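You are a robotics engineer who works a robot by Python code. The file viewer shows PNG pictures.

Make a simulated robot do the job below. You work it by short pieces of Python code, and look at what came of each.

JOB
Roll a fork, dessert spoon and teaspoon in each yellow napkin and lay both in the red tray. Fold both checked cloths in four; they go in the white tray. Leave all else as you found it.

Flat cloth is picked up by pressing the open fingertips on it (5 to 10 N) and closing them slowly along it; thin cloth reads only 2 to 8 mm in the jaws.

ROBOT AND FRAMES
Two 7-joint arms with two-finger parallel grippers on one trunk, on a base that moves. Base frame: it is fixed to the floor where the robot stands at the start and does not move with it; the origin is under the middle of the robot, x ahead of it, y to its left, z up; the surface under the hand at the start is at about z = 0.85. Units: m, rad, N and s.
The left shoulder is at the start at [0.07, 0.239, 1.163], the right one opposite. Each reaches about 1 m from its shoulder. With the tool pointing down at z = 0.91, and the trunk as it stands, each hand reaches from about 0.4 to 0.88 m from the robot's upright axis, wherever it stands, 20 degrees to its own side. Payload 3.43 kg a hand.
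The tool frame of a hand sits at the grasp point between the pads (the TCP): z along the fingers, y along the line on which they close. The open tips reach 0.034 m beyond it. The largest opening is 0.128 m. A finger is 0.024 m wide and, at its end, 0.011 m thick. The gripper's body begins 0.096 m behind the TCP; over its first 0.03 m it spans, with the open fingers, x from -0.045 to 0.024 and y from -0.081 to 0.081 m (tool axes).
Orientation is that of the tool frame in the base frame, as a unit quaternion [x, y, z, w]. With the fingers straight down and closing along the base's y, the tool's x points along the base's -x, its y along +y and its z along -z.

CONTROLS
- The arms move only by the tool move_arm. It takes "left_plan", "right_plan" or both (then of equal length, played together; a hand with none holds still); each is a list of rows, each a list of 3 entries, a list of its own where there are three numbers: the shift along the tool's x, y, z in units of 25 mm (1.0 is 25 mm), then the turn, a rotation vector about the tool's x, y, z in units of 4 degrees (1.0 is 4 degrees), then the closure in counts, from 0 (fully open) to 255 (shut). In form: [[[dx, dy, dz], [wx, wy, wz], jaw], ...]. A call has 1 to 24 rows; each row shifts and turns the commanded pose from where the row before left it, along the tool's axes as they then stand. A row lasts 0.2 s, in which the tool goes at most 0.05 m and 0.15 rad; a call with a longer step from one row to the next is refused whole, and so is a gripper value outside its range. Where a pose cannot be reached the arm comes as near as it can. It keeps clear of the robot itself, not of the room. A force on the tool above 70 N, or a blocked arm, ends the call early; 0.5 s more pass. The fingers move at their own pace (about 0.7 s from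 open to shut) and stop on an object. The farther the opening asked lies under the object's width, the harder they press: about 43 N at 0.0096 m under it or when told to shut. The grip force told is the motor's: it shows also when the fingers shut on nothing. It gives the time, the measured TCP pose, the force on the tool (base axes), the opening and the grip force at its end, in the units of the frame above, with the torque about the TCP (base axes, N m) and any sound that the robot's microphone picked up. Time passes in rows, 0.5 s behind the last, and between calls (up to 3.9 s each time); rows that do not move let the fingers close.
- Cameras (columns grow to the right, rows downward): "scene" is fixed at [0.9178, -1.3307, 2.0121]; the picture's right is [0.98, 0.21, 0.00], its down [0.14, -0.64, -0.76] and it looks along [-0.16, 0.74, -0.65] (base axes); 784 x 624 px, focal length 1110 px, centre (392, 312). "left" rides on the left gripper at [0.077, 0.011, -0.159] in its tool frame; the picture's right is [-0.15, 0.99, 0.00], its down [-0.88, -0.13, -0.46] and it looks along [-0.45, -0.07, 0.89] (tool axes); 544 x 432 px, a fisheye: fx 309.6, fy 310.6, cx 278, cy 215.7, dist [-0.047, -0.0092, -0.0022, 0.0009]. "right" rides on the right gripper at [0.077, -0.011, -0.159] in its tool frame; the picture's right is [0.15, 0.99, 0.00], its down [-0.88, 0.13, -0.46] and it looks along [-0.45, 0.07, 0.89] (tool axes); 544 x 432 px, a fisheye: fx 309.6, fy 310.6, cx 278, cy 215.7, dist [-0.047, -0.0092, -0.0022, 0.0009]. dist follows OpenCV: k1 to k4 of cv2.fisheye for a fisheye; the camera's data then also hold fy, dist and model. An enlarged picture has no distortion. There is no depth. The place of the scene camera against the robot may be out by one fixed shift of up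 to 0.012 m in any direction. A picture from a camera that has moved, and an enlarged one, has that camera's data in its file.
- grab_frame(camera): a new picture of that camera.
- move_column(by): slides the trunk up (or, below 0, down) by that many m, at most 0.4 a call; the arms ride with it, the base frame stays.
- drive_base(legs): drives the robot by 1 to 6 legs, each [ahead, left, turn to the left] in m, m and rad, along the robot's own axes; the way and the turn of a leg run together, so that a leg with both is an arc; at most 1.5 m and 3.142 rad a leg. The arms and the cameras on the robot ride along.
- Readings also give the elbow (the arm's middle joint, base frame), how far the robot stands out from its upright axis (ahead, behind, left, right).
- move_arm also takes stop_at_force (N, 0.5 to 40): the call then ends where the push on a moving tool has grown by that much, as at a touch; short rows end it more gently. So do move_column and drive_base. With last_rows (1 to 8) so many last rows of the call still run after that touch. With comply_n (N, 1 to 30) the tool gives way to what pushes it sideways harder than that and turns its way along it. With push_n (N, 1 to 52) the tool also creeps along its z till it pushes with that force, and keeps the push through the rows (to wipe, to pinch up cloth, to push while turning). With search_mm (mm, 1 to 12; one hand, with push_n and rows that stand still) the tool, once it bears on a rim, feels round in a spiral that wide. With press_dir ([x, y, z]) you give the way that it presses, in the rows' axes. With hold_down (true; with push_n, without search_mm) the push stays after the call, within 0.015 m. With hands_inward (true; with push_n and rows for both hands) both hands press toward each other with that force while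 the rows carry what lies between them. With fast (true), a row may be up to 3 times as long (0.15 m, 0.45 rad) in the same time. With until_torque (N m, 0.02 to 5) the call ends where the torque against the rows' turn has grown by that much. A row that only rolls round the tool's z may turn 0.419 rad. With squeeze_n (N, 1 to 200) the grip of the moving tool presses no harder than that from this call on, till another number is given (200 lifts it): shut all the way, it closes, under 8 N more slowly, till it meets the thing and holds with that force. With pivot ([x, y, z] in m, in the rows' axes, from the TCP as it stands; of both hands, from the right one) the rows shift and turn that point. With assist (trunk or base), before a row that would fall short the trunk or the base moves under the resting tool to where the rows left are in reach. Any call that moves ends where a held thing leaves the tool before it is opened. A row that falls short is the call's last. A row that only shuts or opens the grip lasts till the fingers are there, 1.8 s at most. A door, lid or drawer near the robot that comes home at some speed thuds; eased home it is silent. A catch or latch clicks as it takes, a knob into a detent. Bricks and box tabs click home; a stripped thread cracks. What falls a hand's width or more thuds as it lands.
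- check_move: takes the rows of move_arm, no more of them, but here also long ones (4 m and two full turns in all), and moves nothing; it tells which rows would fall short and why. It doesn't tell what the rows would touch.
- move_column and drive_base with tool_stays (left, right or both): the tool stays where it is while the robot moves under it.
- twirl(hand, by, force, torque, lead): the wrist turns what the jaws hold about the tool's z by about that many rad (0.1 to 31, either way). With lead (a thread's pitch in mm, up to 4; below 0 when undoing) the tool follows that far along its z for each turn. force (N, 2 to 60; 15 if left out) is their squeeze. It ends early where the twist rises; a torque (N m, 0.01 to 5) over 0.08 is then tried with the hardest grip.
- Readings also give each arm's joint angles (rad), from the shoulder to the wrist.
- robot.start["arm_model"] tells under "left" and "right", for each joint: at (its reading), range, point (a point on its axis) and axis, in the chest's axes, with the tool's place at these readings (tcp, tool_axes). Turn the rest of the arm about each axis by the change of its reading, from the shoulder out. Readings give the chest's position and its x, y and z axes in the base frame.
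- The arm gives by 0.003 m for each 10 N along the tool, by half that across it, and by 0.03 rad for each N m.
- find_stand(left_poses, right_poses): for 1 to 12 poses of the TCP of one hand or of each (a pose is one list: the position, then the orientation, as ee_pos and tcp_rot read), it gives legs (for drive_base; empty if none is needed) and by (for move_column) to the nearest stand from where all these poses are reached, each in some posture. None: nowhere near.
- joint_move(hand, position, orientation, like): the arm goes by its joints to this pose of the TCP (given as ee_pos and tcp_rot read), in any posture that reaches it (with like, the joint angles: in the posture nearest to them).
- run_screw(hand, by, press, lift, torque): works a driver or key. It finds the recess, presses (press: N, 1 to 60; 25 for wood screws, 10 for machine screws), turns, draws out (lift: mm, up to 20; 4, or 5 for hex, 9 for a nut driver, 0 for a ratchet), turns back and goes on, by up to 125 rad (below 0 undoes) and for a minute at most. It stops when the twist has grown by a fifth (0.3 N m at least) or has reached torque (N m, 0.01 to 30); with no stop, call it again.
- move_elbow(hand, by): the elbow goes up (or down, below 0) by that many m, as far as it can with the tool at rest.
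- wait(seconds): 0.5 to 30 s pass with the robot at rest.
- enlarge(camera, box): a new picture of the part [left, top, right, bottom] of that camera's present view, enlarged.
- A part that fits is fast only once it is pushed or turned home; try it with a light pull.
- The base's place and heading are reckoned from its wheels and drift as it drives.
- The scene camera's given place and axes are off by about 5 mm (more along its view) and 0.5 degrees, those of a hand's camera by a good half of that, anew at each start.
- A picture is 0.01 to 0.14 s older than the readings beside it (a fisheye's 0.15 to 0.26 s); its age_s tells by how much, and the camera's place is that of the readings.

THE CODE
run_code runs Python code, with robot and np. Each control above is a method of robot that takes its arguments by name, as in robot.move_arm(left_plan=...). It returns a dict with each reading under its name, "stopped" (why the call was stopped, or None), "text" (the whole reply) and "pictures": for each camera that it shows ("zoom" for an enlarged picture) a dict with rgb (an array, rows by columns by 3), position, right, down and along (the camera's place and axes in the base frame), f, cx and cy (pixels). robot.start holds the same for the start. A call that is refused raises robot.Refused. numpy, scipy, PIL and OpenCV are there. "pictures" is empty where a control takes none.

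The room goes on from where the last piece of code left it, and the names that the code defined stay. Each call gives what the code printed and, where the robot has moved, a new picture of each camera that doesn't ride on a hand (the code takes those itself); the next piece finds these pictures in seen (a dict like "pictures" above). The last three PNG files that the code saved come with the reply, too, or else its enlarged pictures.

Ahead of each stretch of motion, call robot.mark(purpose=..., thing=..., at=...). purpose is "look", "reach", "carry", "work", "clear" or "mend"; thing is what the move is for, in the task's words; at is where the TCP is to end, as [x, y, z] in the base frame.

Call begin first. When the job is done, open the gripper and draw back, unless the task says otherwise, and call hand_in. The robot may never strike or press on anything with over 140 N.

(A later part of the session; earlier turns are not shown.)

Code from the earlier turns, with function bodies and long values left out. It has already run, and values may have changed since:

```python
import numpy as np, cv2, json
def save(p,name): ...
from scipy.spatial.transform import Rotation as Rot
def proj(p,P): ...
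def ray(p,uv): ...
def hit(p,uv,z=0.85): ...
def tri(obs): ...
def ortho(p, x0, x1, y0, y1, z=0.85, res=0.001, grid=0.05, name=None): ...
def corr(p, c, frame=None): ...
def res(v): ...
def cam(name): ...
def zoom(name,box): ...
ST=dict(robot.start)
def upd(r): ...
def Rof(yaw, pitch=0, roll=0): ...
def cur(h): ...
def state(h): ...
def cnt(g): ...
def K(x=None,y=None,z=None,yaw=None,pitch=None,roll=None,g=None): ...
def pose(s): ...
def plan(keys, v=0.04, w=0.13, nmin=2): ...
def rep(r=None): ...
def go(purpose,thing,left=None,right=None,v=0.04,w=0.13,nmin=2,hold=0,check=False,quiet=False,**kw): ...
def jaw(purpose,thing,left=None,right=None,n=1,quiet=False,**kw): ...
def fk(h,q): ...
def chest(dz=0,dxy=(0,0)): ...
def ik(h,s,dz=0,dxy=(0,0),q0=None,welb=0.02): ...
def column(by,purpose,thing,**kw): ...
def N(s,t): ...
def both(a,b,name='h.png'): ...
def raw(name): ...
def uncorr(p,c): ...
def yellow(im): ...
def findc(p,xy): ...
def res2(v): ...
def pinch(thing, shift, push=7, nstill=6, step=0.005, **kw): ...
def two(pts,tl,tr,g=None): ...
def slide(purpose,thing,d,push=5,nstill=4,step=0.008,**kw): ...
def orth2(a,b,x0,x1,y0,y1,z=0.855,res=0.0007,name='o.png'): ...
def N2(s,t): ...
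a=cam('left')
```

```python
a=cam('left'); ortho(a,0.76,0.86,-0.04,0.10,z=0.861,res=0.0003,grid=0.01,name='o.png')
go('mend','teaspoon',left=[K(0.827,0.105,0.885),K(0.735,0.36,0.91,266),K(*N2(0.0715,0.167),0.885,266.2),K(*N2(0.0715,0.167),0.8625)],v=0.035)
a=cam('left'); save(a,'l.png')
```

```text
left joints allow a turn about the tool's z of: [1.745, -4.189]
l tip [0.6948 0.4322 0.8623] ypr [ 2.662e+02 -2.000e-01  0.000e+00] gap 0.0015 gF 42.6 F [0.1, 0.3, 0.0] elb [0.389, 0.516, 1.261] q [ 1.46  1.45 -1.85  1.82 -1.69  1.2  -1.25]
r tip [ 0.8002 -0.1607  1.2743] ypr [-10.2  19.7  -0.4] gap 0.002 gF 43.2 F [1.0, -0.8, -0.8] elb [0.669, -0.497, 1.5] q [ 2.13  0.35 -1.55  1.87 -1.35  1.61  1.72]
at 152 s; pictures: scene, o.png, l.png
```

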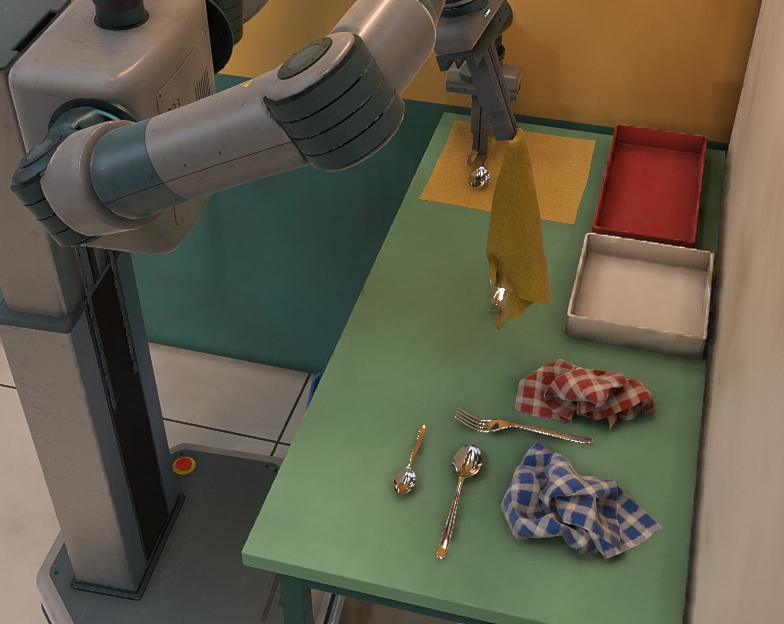

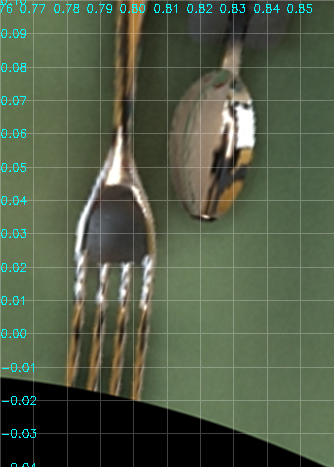

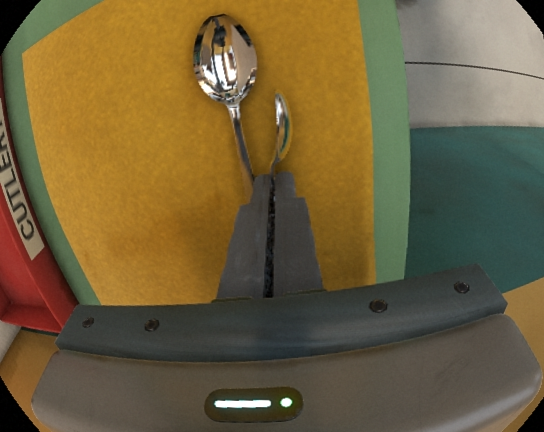

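```python
jaw('clear','teaspoon',left=0.013,n=1,quiet=True)
go('mend','fork',left=[K(0.697,0.425,0.895,266,g=0.018),K(0.787,0.11,0.90,265.5,g=0.03),K(0.7975,0.075,0.878),K(0.7975,0.075,0.8545)],v=0.035,quiet=True)
jaw('mend','fork',left=0.0)
if ST['left_finger_gap']>0.003:
    go('mend','fork',left=[K(0.795,0.08,0.885),K(0.74,0.34,0.915),K(*N2(0.089,0.144),0.884,266.2)],v=0.035)
a=cam('left'); save(a,'l.png'); ortho(a,0.64,0.78,0.28,0.44,z=0.863,res=0.0003,grid=0.01,name='o.png')
```

```text
left joints allow a turn about the tool's z of: [2.443, -3.491]
l tip [0.7968 0.0744 0.8556] ypr [ 2.654e+02  1.000e-01 -1.000e-01] gap 0.0064 gF 43.3 F [0.1, 0.0, 0.6] elb [0.645, 0.362, 1.229] q [ 1.44  0.74 -1.82  1.91 -1.78  1.28 -0.45]
r tip [ 0.7996 -0.1609  1.2747] ypr [-10.2  19.7  -0.4] gap 0.002 gF 43.6 F [0.6, -0.8, 0.2] elb [0.67, -0.496, 1.502] q [ 2.13  0.35 -1.55  1.88 -1.35  1.6   1.72]
left joints allow a turn about the tool's z of: [1.745, -4.189]
l tip [0.7099 0.4075 0.8838] ypr [2.658e+02 0.000e+00 2.000e-01] gap 0.0064 gF 43.0 F [0.2, 0.3, 0.3] elb [0.404, 0.513, 1.264] q [ 1.46  1.42 -1.79  1.86 -1.69  1.25 -1.2 ]
r tip [ 0.7995 -0.1606  1.2746] ypr [-10.2  19.7  -0.4] gap 0.002 gF 42.5 F [0.8, -0.9, -0.2] elb [0.67, -0.497, 1.502] q [ 2.13  0.35 -1.56  1.88 -1.36  1.6   1.72]
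at 159 s; pictures: scene, l.png, o.png
```

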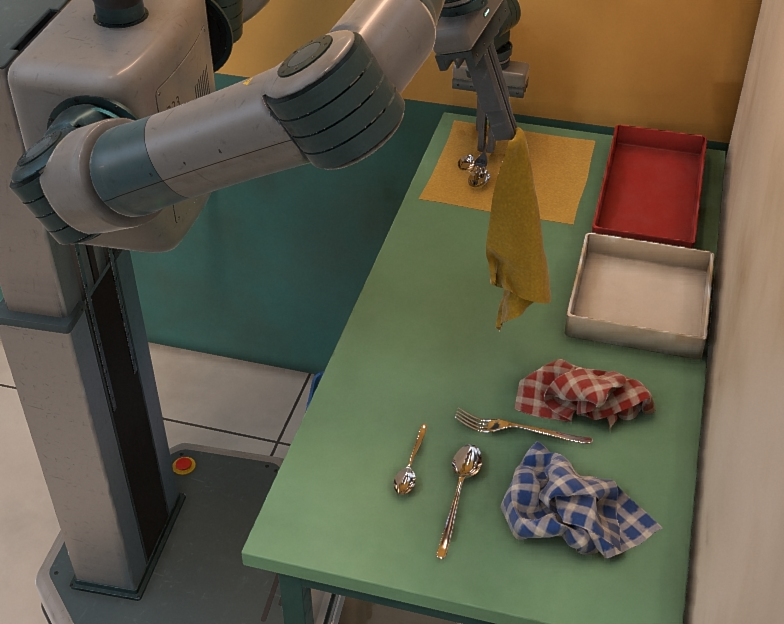

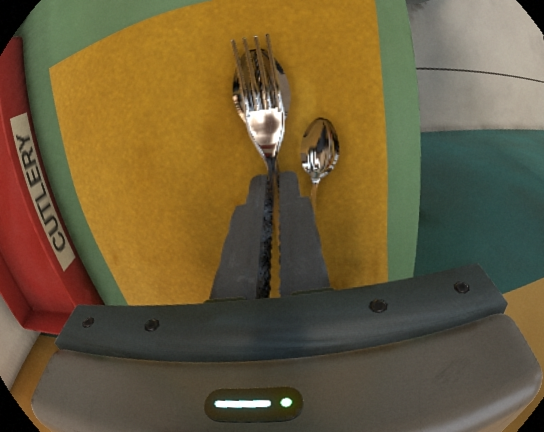

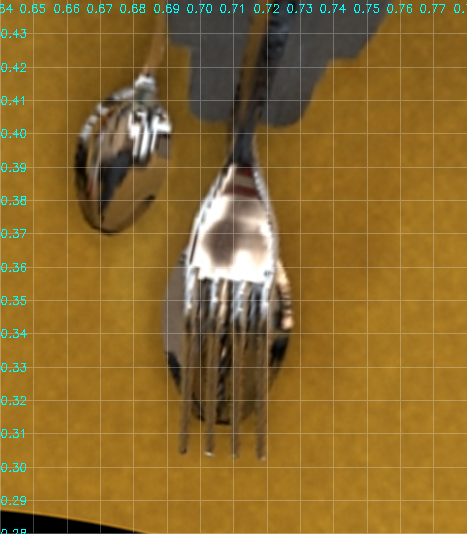

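```python
go('mend','fork',left=[K(0.7098,0.412,0.865,266.2,0,0)],v=0.005,stop_at_force=3,quiet=True)
jaw('clear','fork',left=0.018,n=3,quiet=True)
a=cam('left'); save(a,'l.png')
save(zoom('scene',[440,120,600,340]),'z.png')
both(zoom('right',[220,100,340,220]),zoom('right',[220,100,340,220]),'hz.png')
```

```text
at 162 s; pictures: scene, l.png, z.png, hz.png
```

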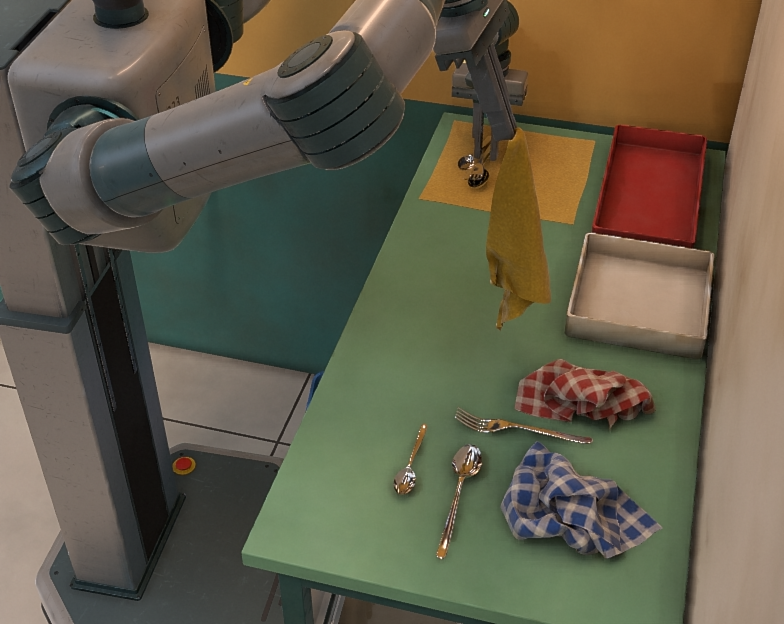

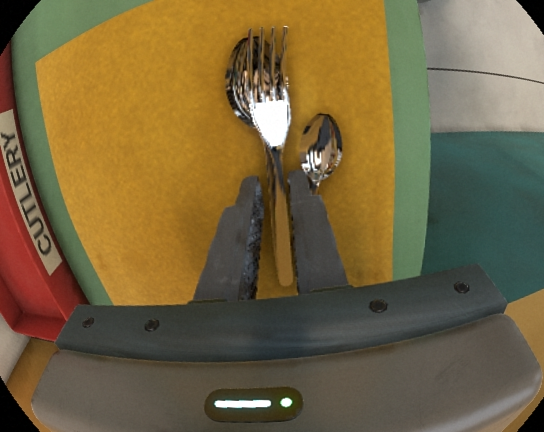

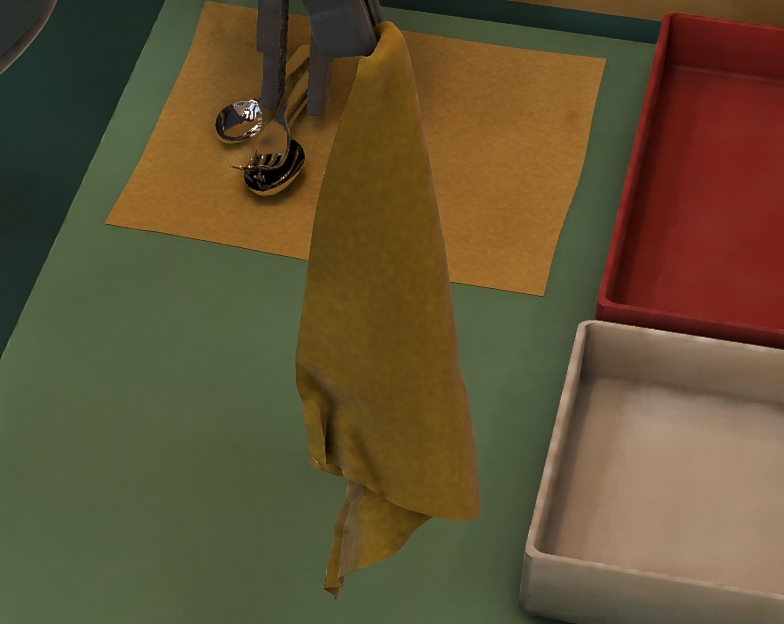

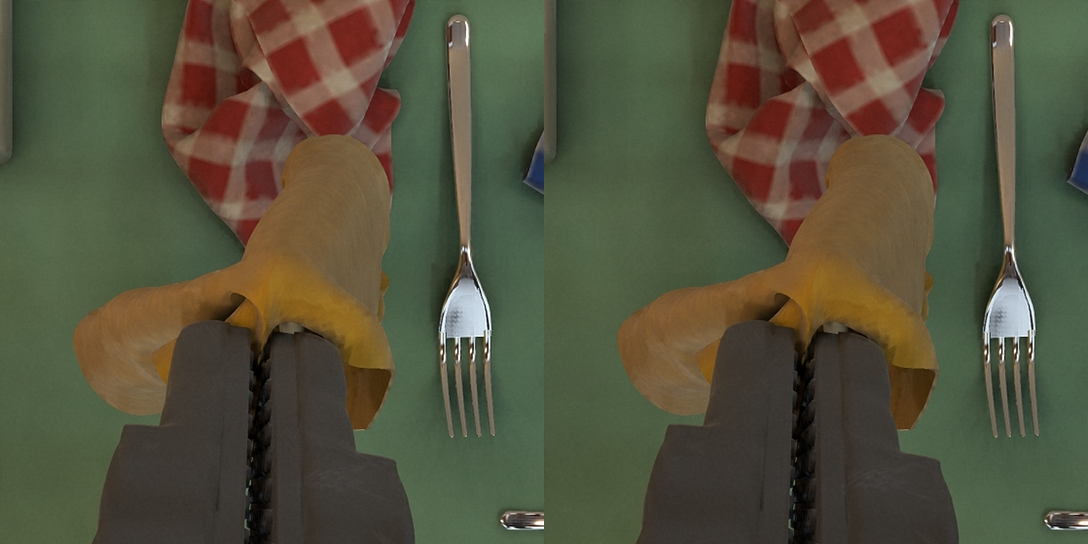

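```python
kl=[K(0.712,0.40,0.90,266,0,0,0.024),K(0.74,0.24,0.98,268,0,-30,0.04),K(0.78,0.06,1.02,270,0,-70,0.05)]
kr=[K(0.80,-0.16,1.275,-14,19),K(0.79,-0.15,1.275,-38,14),K(0.78,-0.14,1.275,-65,10)]
go('mend','yellow napkin',left=kl,right=kr,check=True)
go('mend','yellow napkin',left=kl,right=kr)
upd(robot.wait(seconds=1.0))
a=cam('left'); b=cam('right'); both(a,b)
save(zoom('scene',[420,120,600,340]),'z.png')
```

```text
12 rows; every row is in reach
left joints allow a turn about the tool's z of: [1.571, -5.236] | right joints allow a turn about the tool's z of: [1.047, -5.585]
l tip [0.7812 0.0605 1.0214] ypr [ 2.702e+02 -2.000e-01 -7.020e+01] gap 0.0494 gF 0.1 F [1.3, -2.1, -2.0] elb [0.498, 0.476, 1.215] q [ 1.23  1.16 -1.58  1.77 -0.42  0.9  -1.66]
r tip [ 0.78   -0.1402  1.2753] ypr [-64.9  10.2  -0.5] gap 0.002 gF 43.2 F [-0.1, 0.1, 0.2] elb [0.666, -0.472, 1.519] q [ 2.17  0.29 -1.62  1.76 -1.16  1.58  2.6 ]
at 166 s; pictures: scene, h.png, z.png
```

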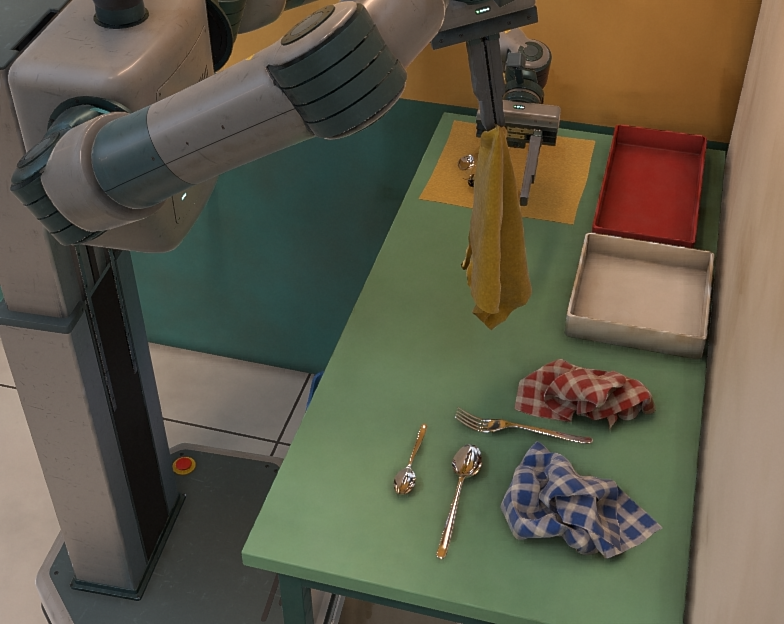

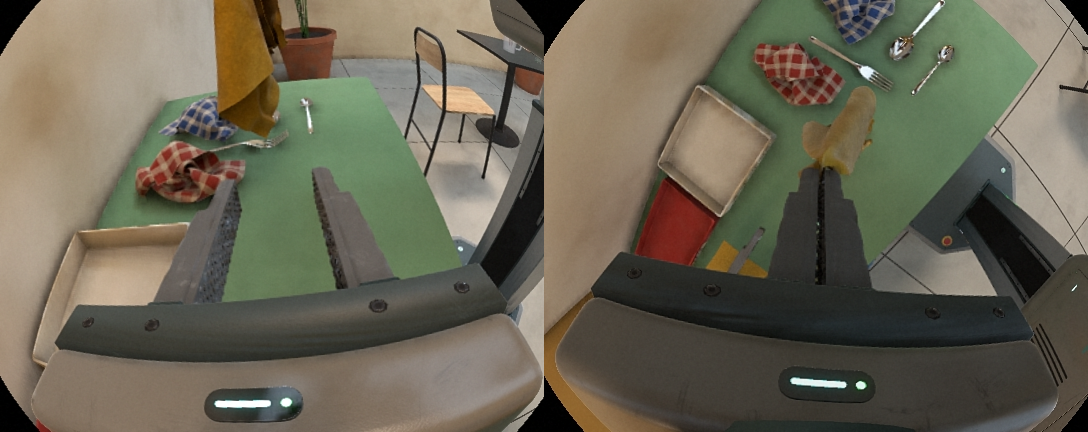

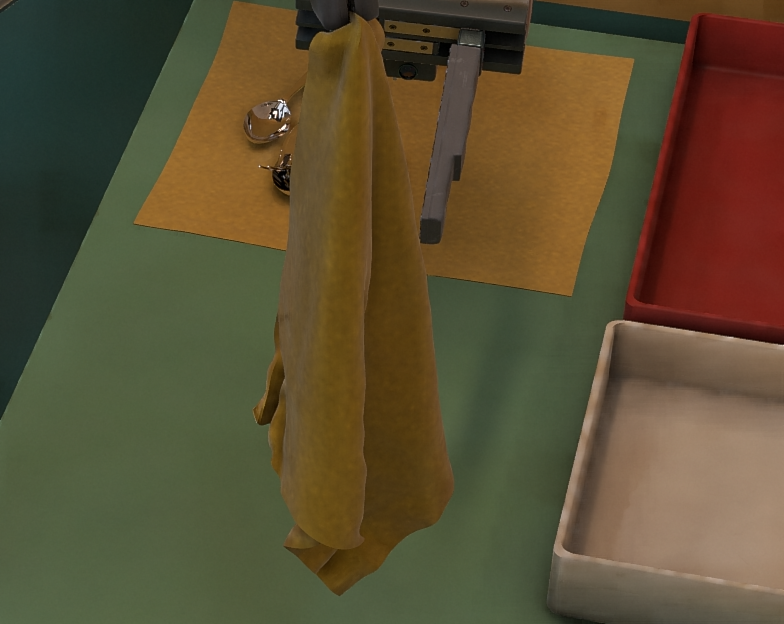

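```python
zl=zoom('left',[180,0,330,150]); zr_=zoom('right',[235,75,345,185]); both(zl,zr_,'hz.png')
zs=zoom('scene',[430,215,560,335]); save(zs,'z.png')
```

```text
at 166 s; pictures: hz.png, z.png
```

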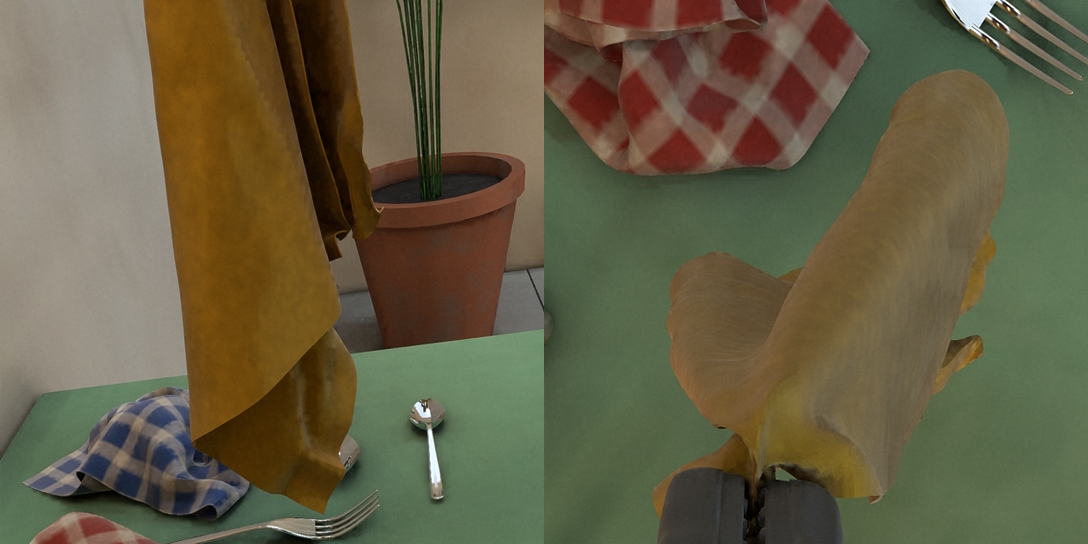

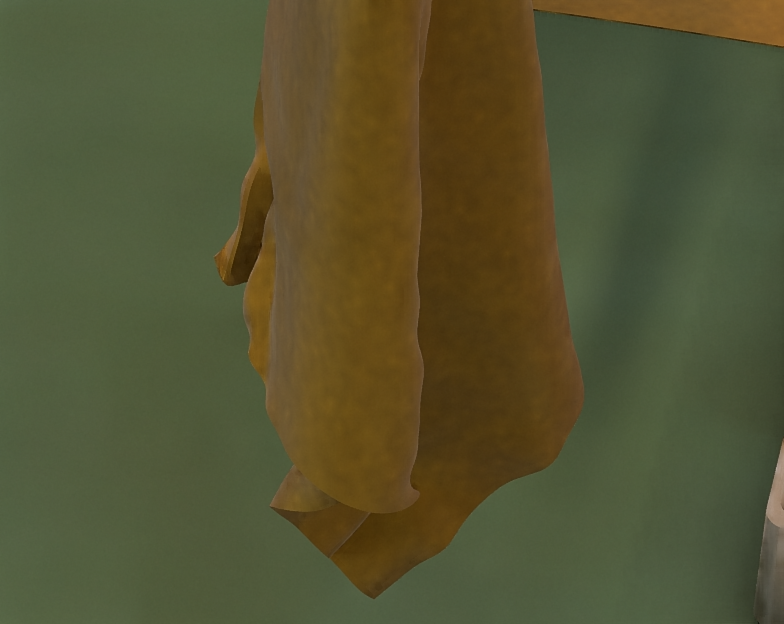

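```python
tipR=state('right')[:3]
for nm,o in(('A',[(zl,(340,316)),(zr_,(110,499))]),('B',[(zl,(382,210)),(zr_,(439,342)),(zs,(214,258))]),('lobe',[(zl,(194,442)),(zs,(552,466))]),('bottom',[(zl,(324,513)),(zs,(375,598))])):
    X,e=tri(o); print(nm,np.round(X,3),np.round(e,4),round(np.linalg.norm(X-tipR),3))
o,d=ray(zl,(340,316))
for t in np.arange(0.3,0.42,0.01): 
    X=o+t*d; print(np.round(X,3),round(np.linalg.norm(X-tipR),3),np.round(proj(zr_,X)))
```

```text
A [ 0.79  -0.067  1.057] [0.0157 0.0157] 0.23
B [ 0.751 -0.165  1.062] [0.0011 0.0017 0.0015] 0.216
lobe [ 0.848 -0.137  0.985] [0.0045 0.0045] 0.298
bottom [ 0.798 -0.143  0.933] [0.0005 0.0005] 0.343
[ 0.774 -0.066  1.057] 0.23 [189. 556.]
[ 0.774 -0.076  1.053] 0.231 [206. 530.]
[ 0.775 -0.085  1.05 ] 0.232 [224. 504.]
[ 0.775 -0.095  1.047] 0.233 [241. 478.]
[ 0.775 -0.104  1.043] 0.234 [258. 452.]
[ 0.775 -0.113  1.04 ] 0.237 [275. 426.]
[ 0.775 -0.123  1.036] 0.239 [292. 400.]
[ 0.775 -0.132  1.033] 0.242 [310. 374.]
[ 0.775 -0.142  1.03 ] 0.245 [327. 348.]
[ 0.775 -0.151  1.026] 0.249 [344. 322.]
[ 0.775 -0.161  1.023] 0.253 [361. 296.]
[ 0.776 -0.17   1.02 ] 0.257 [379. 269.]
at 166 s; pictures: none, as the robot has not moved
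```

```python
def ypr(zd,xd,yaw0):
    zd=np.array(zd,float); zd/=np.linalg.norm(zd); xd=np.array(xd,float); xd-=zd*(xd@zd); xd/=np.linalg.norm(xd)
    R=np.stack([xd,np.cross(zd,xd),zd],1); a_=Rot.from_matrix(R@np.diag([1,-1,-1.])).as_euler('YXZ',degrees=True)
    return [a_[2]+360*np.round((yaw0-a_[2])/360),-a_[0],a_[1]]
def zdir(az,dn): az,dn=np.radians([az,dn]); return np.array([np.cos(az)*np.cos(dn),np.sin(az)*np.cos(dn),-np.sin(dn)])
zd=zdir(-38,25); o_=ypr(zd,[0,0,1],300); print(o_)
Ag=np.array([0.85,-0.10,1.037])
kl=[K(*(Ag-0.07*zd+[0,0.03,0]),*o_,0.05)]
kr=[K(0.85,-0.12,1.275,-82,8)]
print(ik('left',[*(Ag-0.07*zd+[0,0.03,0]),*o_]),ik('left',[*Ag,*o_]))
go('mend','yellow napkin',left=kl,right=kr,check=True)
```

```text
[np.float64(341.7275221912712), np.float64(59.38495155299893), np.float64(-33.916132485409925)]
(np.float64(0.107), array([ 1.44,  1.04, -1.81,  2.47,  0.15, -0.77, -1.79]), array([0.551, 0.452, 1.241])) (np.float64(0.001), array([ 1.37,  0.8 , -1.77,  2.34,  0.1 , -0.91, -1.73]), array([0.626, 0.382, 1.21 ]))
15 rows; every row is in reach
at 166 s; pictures: scene
```

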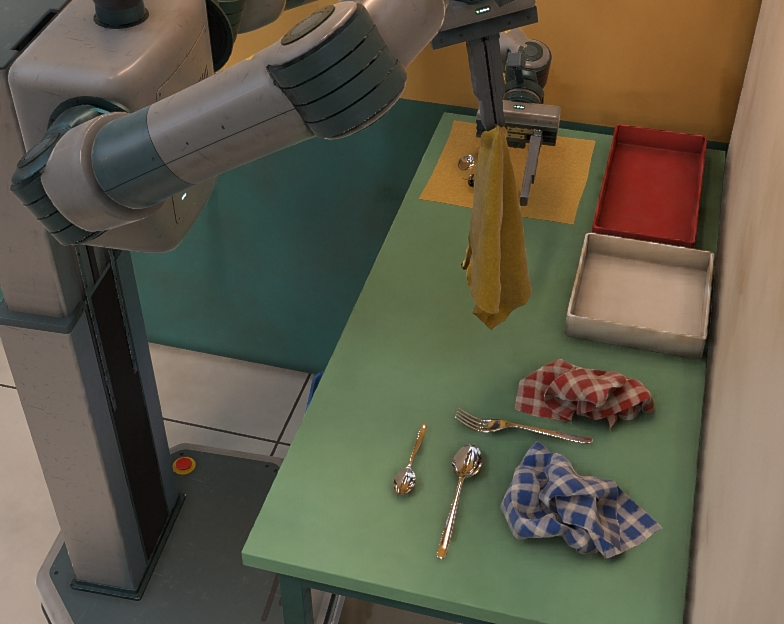

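```python
zd=zdir(-48,25); o_=ypr(zd,[0,0,1],300)
kl=[K(*(Ag-0.07*zd+[0,0.01,0]),*o_,0.05)]
go('mend','yellow napkin',left=kl,right=kr,hold=4)
a=cam('left'); b=cam('right'); both(a,b)
zl=zoom('left',[170,40,370,240]); zr_=zoom('right',[215,75,345,205]); both(zl,zr_,'hz.png')
zs=zoom('scene',[480,215,610,335]); save(zs,'z.png')
```

```text
left joints allow a turn about the tool's z of: [4.189, -3.491] | right joints allow a turn about the tool's z of: [0.349, -5.76]
l tip [ 0.8072 -0.044   1.0668] ypr [335.1  55.5 -42.3] gap 0.0494 gF 0.1 F [1.2, -0.9, -0.1] elb [0.489, 0.409, 1.049] q [ 0.56  0.87 -0.66  2.42 -2.34  0.93  0.38]
r tip [ 0.8498 -0.1201  1.2752] ypr [-81.8   7.8  -0.4] gap 0.002 gF 43.2 F [0.0, -0.7, -0.5] elb [0.681, -0.432, 1.507] q [ 2.13  0.19 -1.68  1.47 -1.16  1.6   2.69]
at 173 s; pictures: scene, h.png, hz.png, z.png
```

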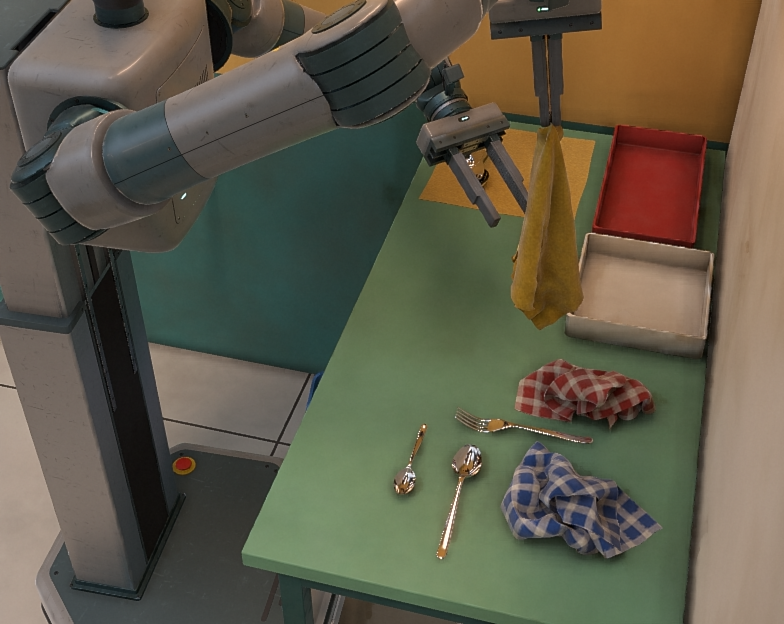

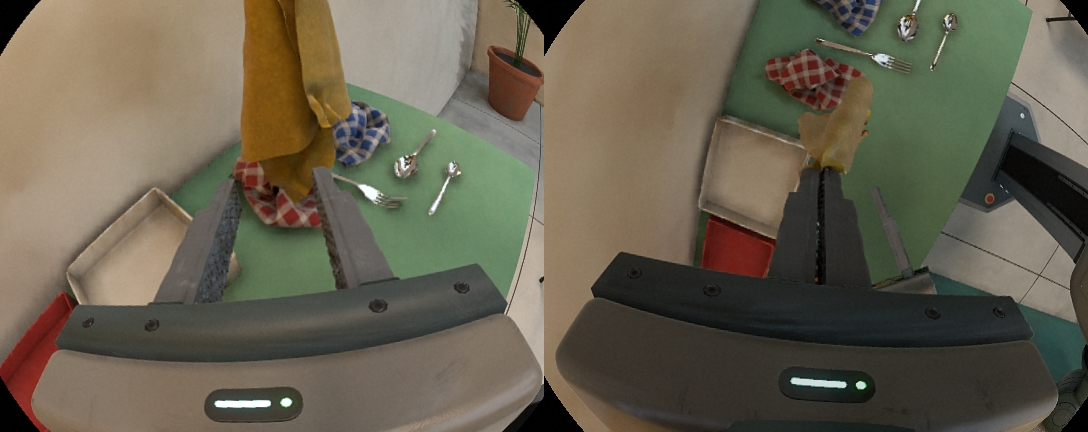

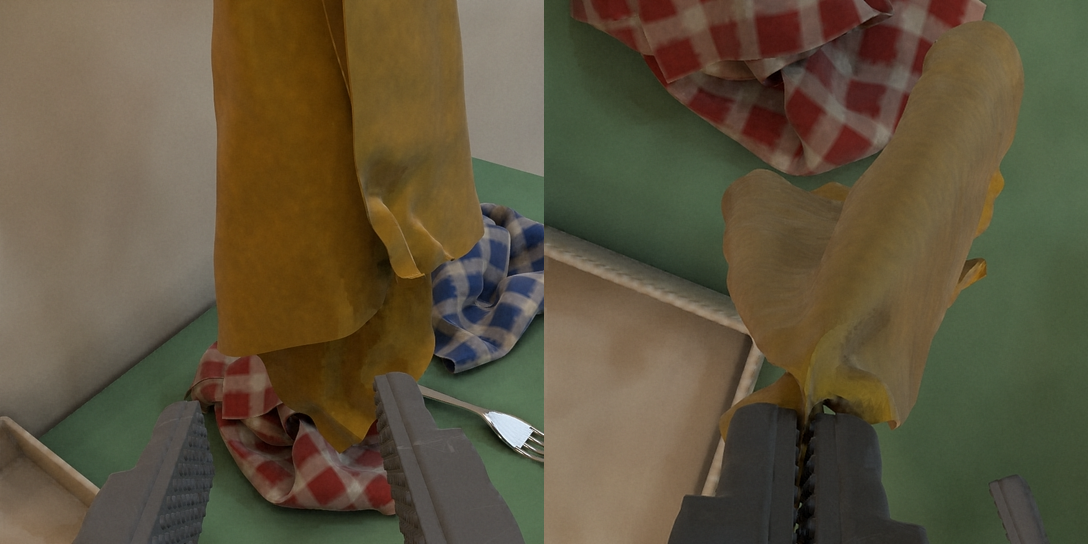

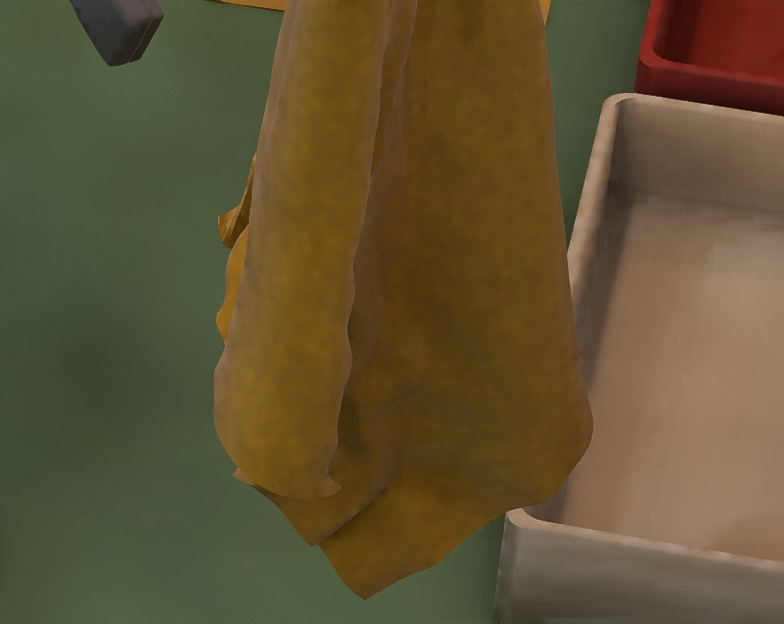

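```python
tipR=state('right')[:3]
X,e=tri([(zl,(421,276)),(zr_,(441,262)),(zs,(219,218))]); print('B',np.round(X,4),np.round(e,4))
X2,e=tri([(zl,(452,258)),(zr_,(458,185)),(zs,(218,320))]); print('B2',np.round(X2,4),np.round(e,4))
X3,e=tri([(zl,(368,200)),(zr_,(412,292))]); print('edge',np.round(X3,4),np.round(e,4))
save(zoom('left',[290,70,370,150]),'zl.png'); save(zoom('right',[290,105,345,160]),'zr.png')
```

```text
B [ 0.8173 -0.1311  1.0592] [0.0022 0.003  0.0014]
B2 [ 0.8205 -0.1574  1.048 ] [0.0013 0.0024 0.0013]
edge [ 0.8281 -0.1228  1.0897] [0.006 0.006]
at 173 s; pictures: zl.png, zr.png
```

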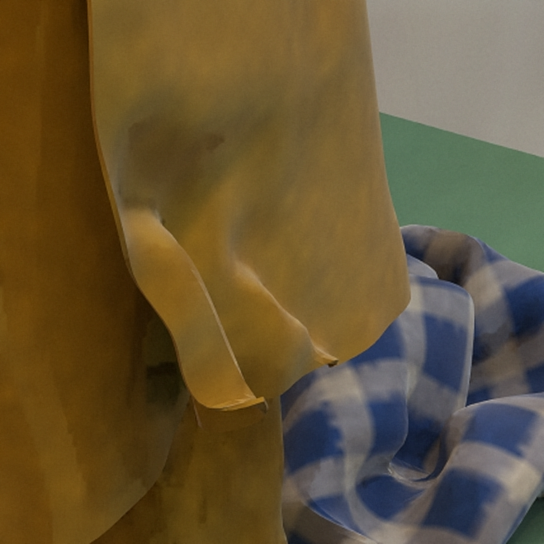

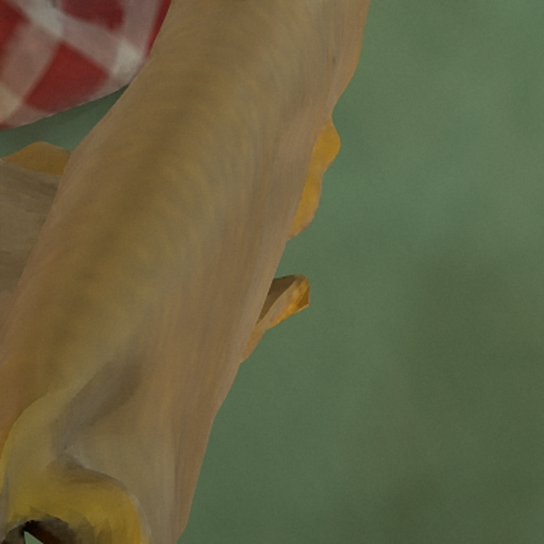

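```python
zd=zdir(-88,22); o_=ypr(zd,[0,0,1],300); print(o_)
G=np.array([0.818,-0.147,1.064])
kl=[K(*(G-0.05*zd),*o_,0.04),K(*G,*o_,0.04)]
go('mend','yellow napkin',left=kl,check=True)
go('mend','yellow napkin',left=kl,v=0.02)
zl=zoom('left',[190,70,370,250]); zr_=zoom('right',[235,95,365,225]); both(zl,zr_,'hz.png')
```

```text
[np.float64(275.3257127045865), np.float64(4.93691409901574), np.float64(-67.91377250401216)]
14 rows; every row is in reach
left joints allow a turn about the tool's z of: [2.269, -5.585]
l tip [ 0.8181 -0.1464  1.0635] ypr [274.6   4.  -67.7] gap 0.0405 gF 0.0 F [1.6, -2.1, -1.8] elb [0.589, 0.339, 1.061] q [ 0.84  0.66 -0.83  1.9  -1.35  0.97 -0.72]
r tip [ 0.8498 -0.1202  1.2753] ypr [-81.9   7.8  -0.3] gap 0.002 gF 42.6 F [-0.1, -0.6, -0.7] elb [0.681, -0.432, 1.507] q [ 2.13  0.19 -1.68  1.47 -1.16  1.6   2.69]
at 178 s; pictures: scene, hz.png
```

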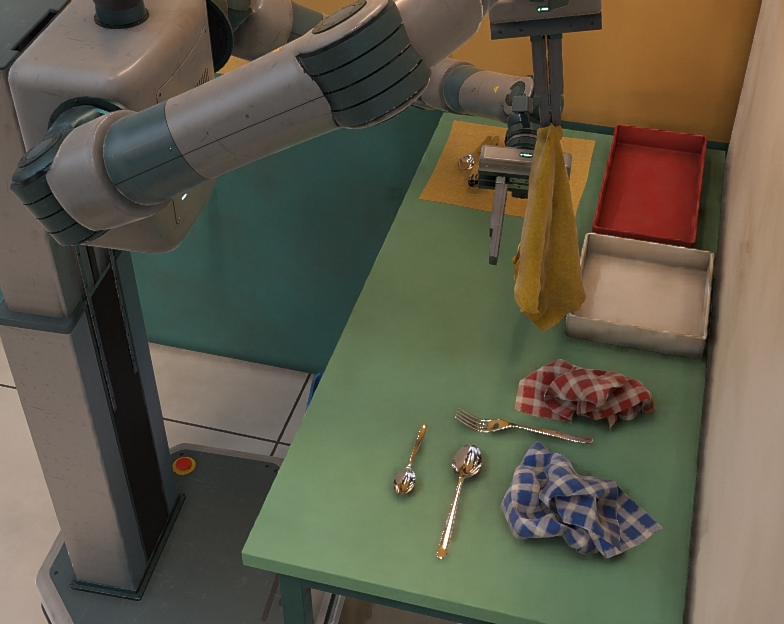

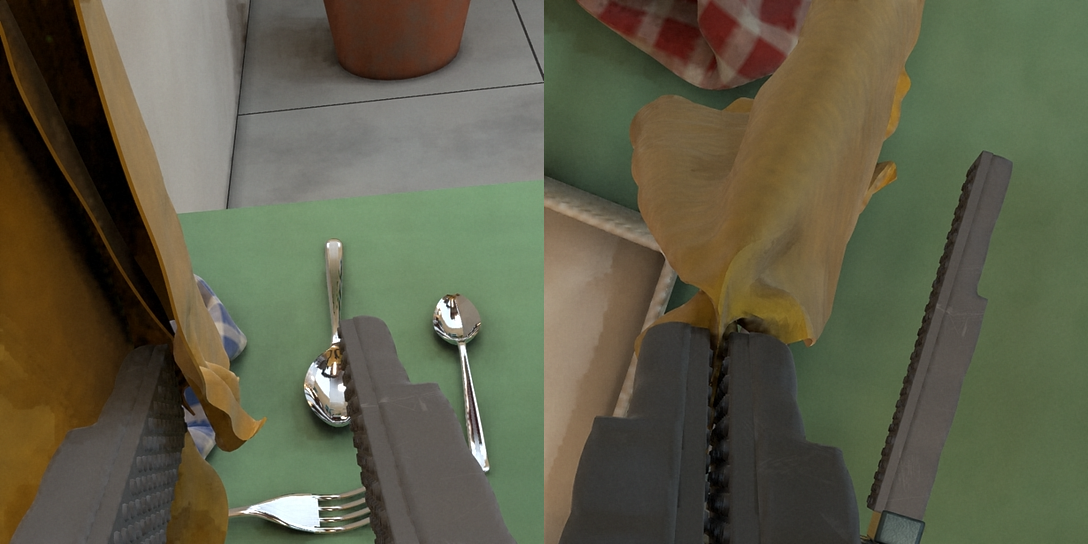

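```python
jaw('mend','yellow napkin',left=0.0)
kl=[K(0.78,-0.02,1.10,272,2,-55),K(0.70,0.17,1.19,266,0,-15)]
kr=[K(0.80,-0.12,1.25,-75,6),K(0.685,-0.035,1.20,-60,0)]
go('mend','yellow napkin',left=kl,right=kr,check=True)
if ST['left_finger_gap']>0.0005: go('mend','yellow napkin',left=kl,right=kr,v=0.03,w=0.11)
a=cam('left'); b=cam('right'); both(a,b)
```

```text
left joints allow a turn about the tool's z of: [2.269, -5.585]
l tip [ 0.8178 -0.1469  1.0636] ypr [274.6   4.1 -67.9] gap 0.0048 gF 43.3 F [1.5, -2.2, -1.7] elb [0.589, 0.338, 1.061] q [ 0.84  0.66 -0.83  1.9  -1.35  0.97 -0.72]
r tip [ 0.8498 -0.1202  1.2753] ypr [-81.8   7.8  -0.4] gap 0.002 gF 42.6 F [-0.1, -0.6, -0.9] elb [0.681, -0.432, 1.507] q [ 2.13  0.19 -1.68  1.47 -1.16  1.6   2.69]
11 rows; every row is in reach
left joints allow a turn about the tool's z of: [2.443, -3.665] | right joints allow a turn about the tool's z of: [1.047, -5.934]
l tip [0.699  0.1701 1.1899] ypr [266.  -0. -15.] gap 0.0049 gF 42.8 F [0.3, -3.7, -0.7] elb [0.522, 0.47, 1.278] q [ 1.46  1.12 -0.89  2.11 -1.16  1.86 -0.55]
r tip [ 0.6843 -0.0332  1.1991] ypr [-60.   -0.2   0.1] gap 0.002 gF 43.1 F [0.5, 3.3, 0.5] elb [0.696, -0.374, 1.486] q [ 2.07  0.06 -1.59  1.78 -1.08  1.48  2.75]
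at 184 s; pictures: scene, h.png
```

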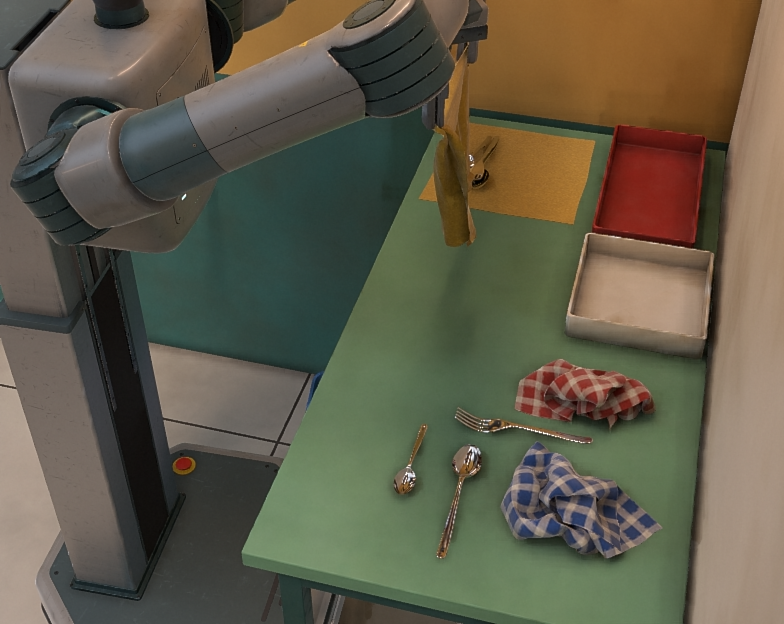

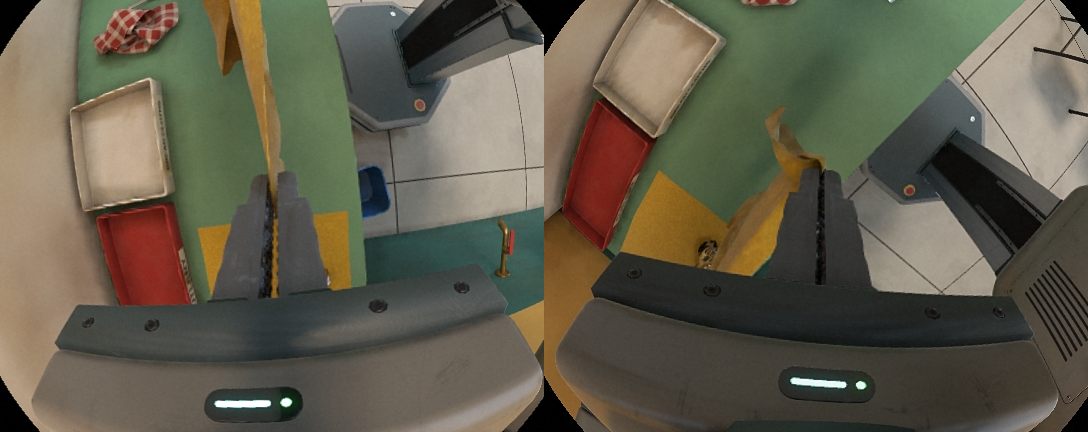

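```python
save(zoom('scene',[380,40,560,260]),'z.png')
both(zoom('left',[160,0,360,200]),zoom('right',[130,80,350,300]),'hz.png')
```

```text
at 187 s; pictures: z.png, hz.png
```

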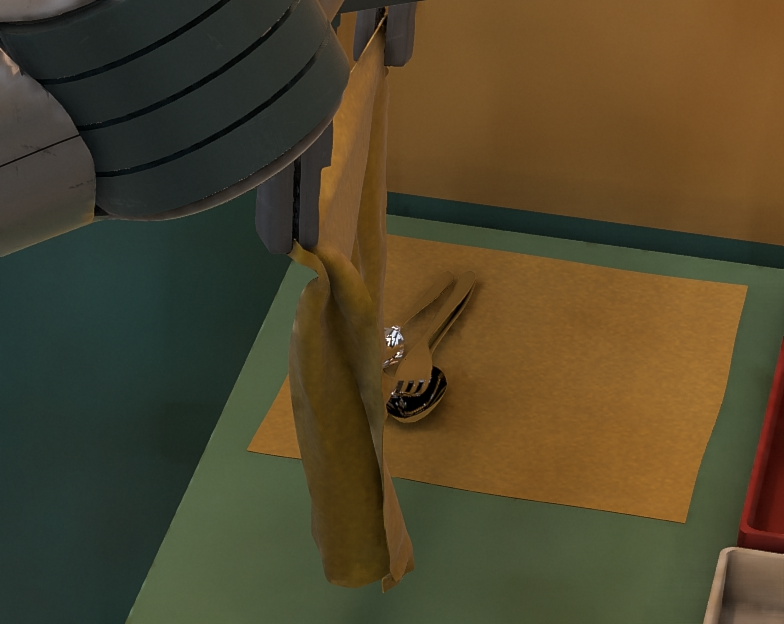

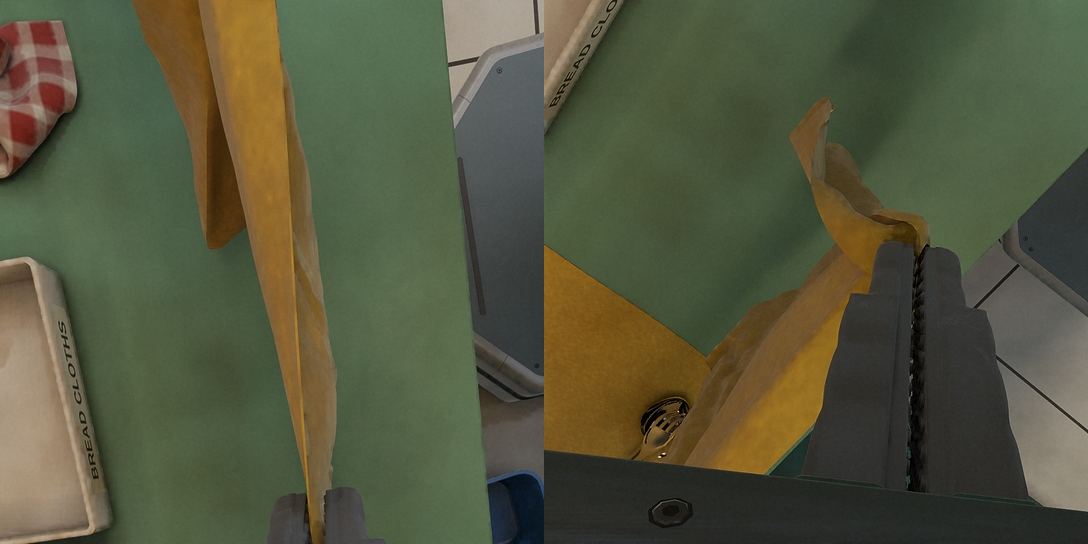

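```python
P=[(0.80,1.175),(0.868,1.135),(0.845,1.085),(0.76,0.99),(0.675,0.905),(0.615,0.872)]
kl=[K(x+0.007,0.205,z,266,min(8,i*2),-10 if i<5 else -5) for i,(x,z) in enumerate(P)]
kr=[K(x-0.007,0.005,z+0.002,-60+i*3,min(8,i*2),0) for i,(x,z) in enumerate(P)]
kl[-1][4]=2
go('mend','yellow napkin',left=kl,right=kr,check=True,v=0.028)
go('mend','yellow napkin',left=kl,right=kr,v=0.028)
a=cam('left'); b=cam('right'); both(a,b)
save(zoom('scene',[370,180,600,363]),'z.png')
```

```text
22 rows; every row is in reach
left joints allow a turn about the tool's z of: [2.443, -3.491] | right joints allow a turn about the tool's z of: [0.0, -5.236]
l tip [0.6229 0.2044 0.8717] ypr [266.    2.3  -5.1] gap 0.0049 gF 42.8 F [0.3, -0.5, 0.2] elb [0.429, 0.502, 1.217] q [ 1.05  1.32 -1.48  2.39 -1.96  1.29 -0.56]
r tip [0.6108 0.0024 0.874 ] ypr [-45.1   8.1  -0.8] gap 0.002 gF 42.9 F [0.9, -0.2, 0.2] elb [0.732, -0.276, 1.243] q [ 1.5  -0.18 -1.92  1.97 -1.88  1.38  3.01]
at 192 s; pictures: scene, h.png, z.png
```

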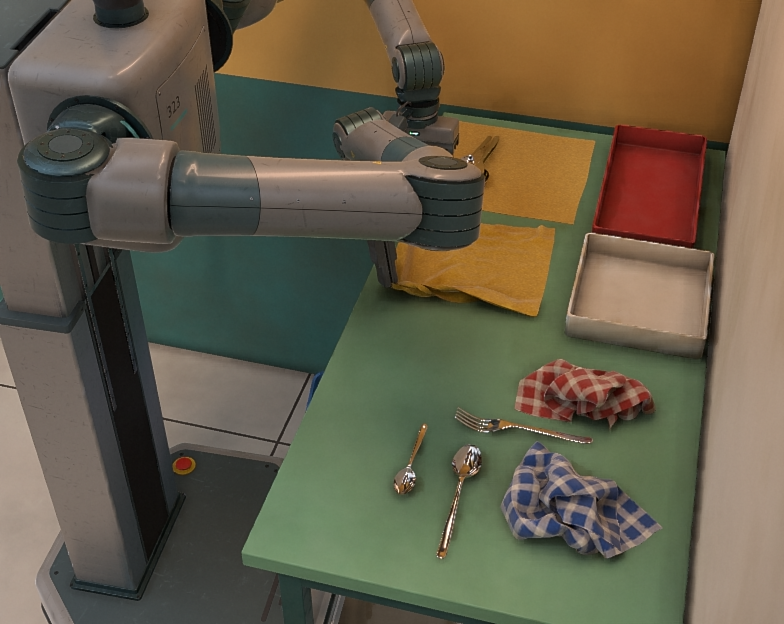

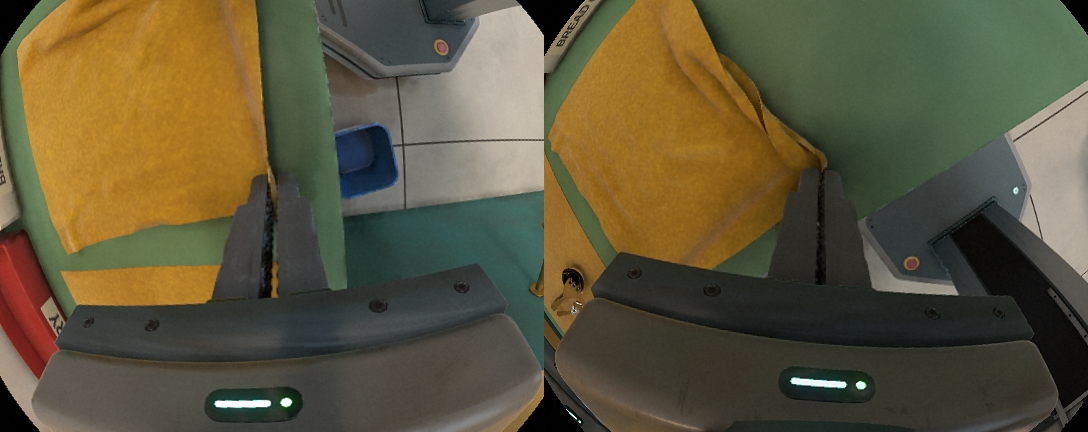

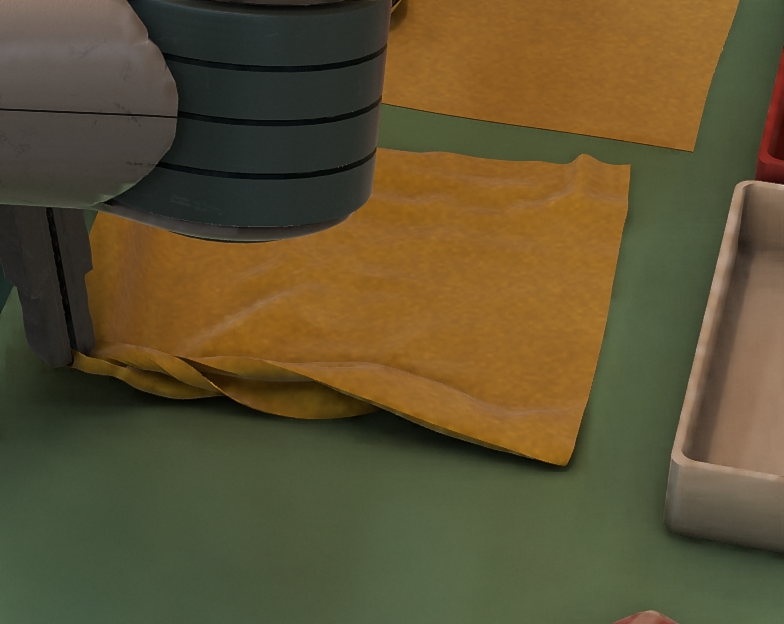

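```python
jaw('clear','yellow napkin',left=0.03,right=0.03,n=3,quiet=True)
go('mend','yellow napkin',left=[K(0.618,0.208,0.90,268,0,-3),K(0.66,0.21,0.935,290,0,0,0.02)],right=[K(0.603,-0.004,0.90,-40,5),K(0.645,-0.03,0.94,-5,0,0,0.03)],v=0.025)
a=cam('left'); b=cam('right'); both(a,b)
save(zoom('scene',[370,200,570,359]),'z.png')
orth2(a,b,0.57,0.90,-0.08,0.28,z=0.853,res=0.0007)
```

```text
left joints allow a turn about the tool's z of: [2.793, -3.142] | right joints allow a turn about the tool's z of: [0.873, -5.061]
l tip [0.6596 0.2103 0.9346] ypr [ 2.905e+02 -0.000e+00  2.000e-01] gap 0.0202 gF 0.1 F [-0.3, 0.0, 0.5] elb [0.47, 0.489, 1.224] q [ 1.18  1.24 -1.36  2.34 -1.78  1.54 -0.13]
r tip [ 0.645  -0.0302  0.9405] ypr [-5.2  0.1 -0.1] gap 0.0298 gF 0.1 F [0.0, -0.4, 0.6] elb [0.746, -0.343, 1.293] q [ 1.61 -0.02 -1.81  1.97 -1.63  1.34  2.09]
at 196 s; pictures: scene, h.png, z.png, o.png
```

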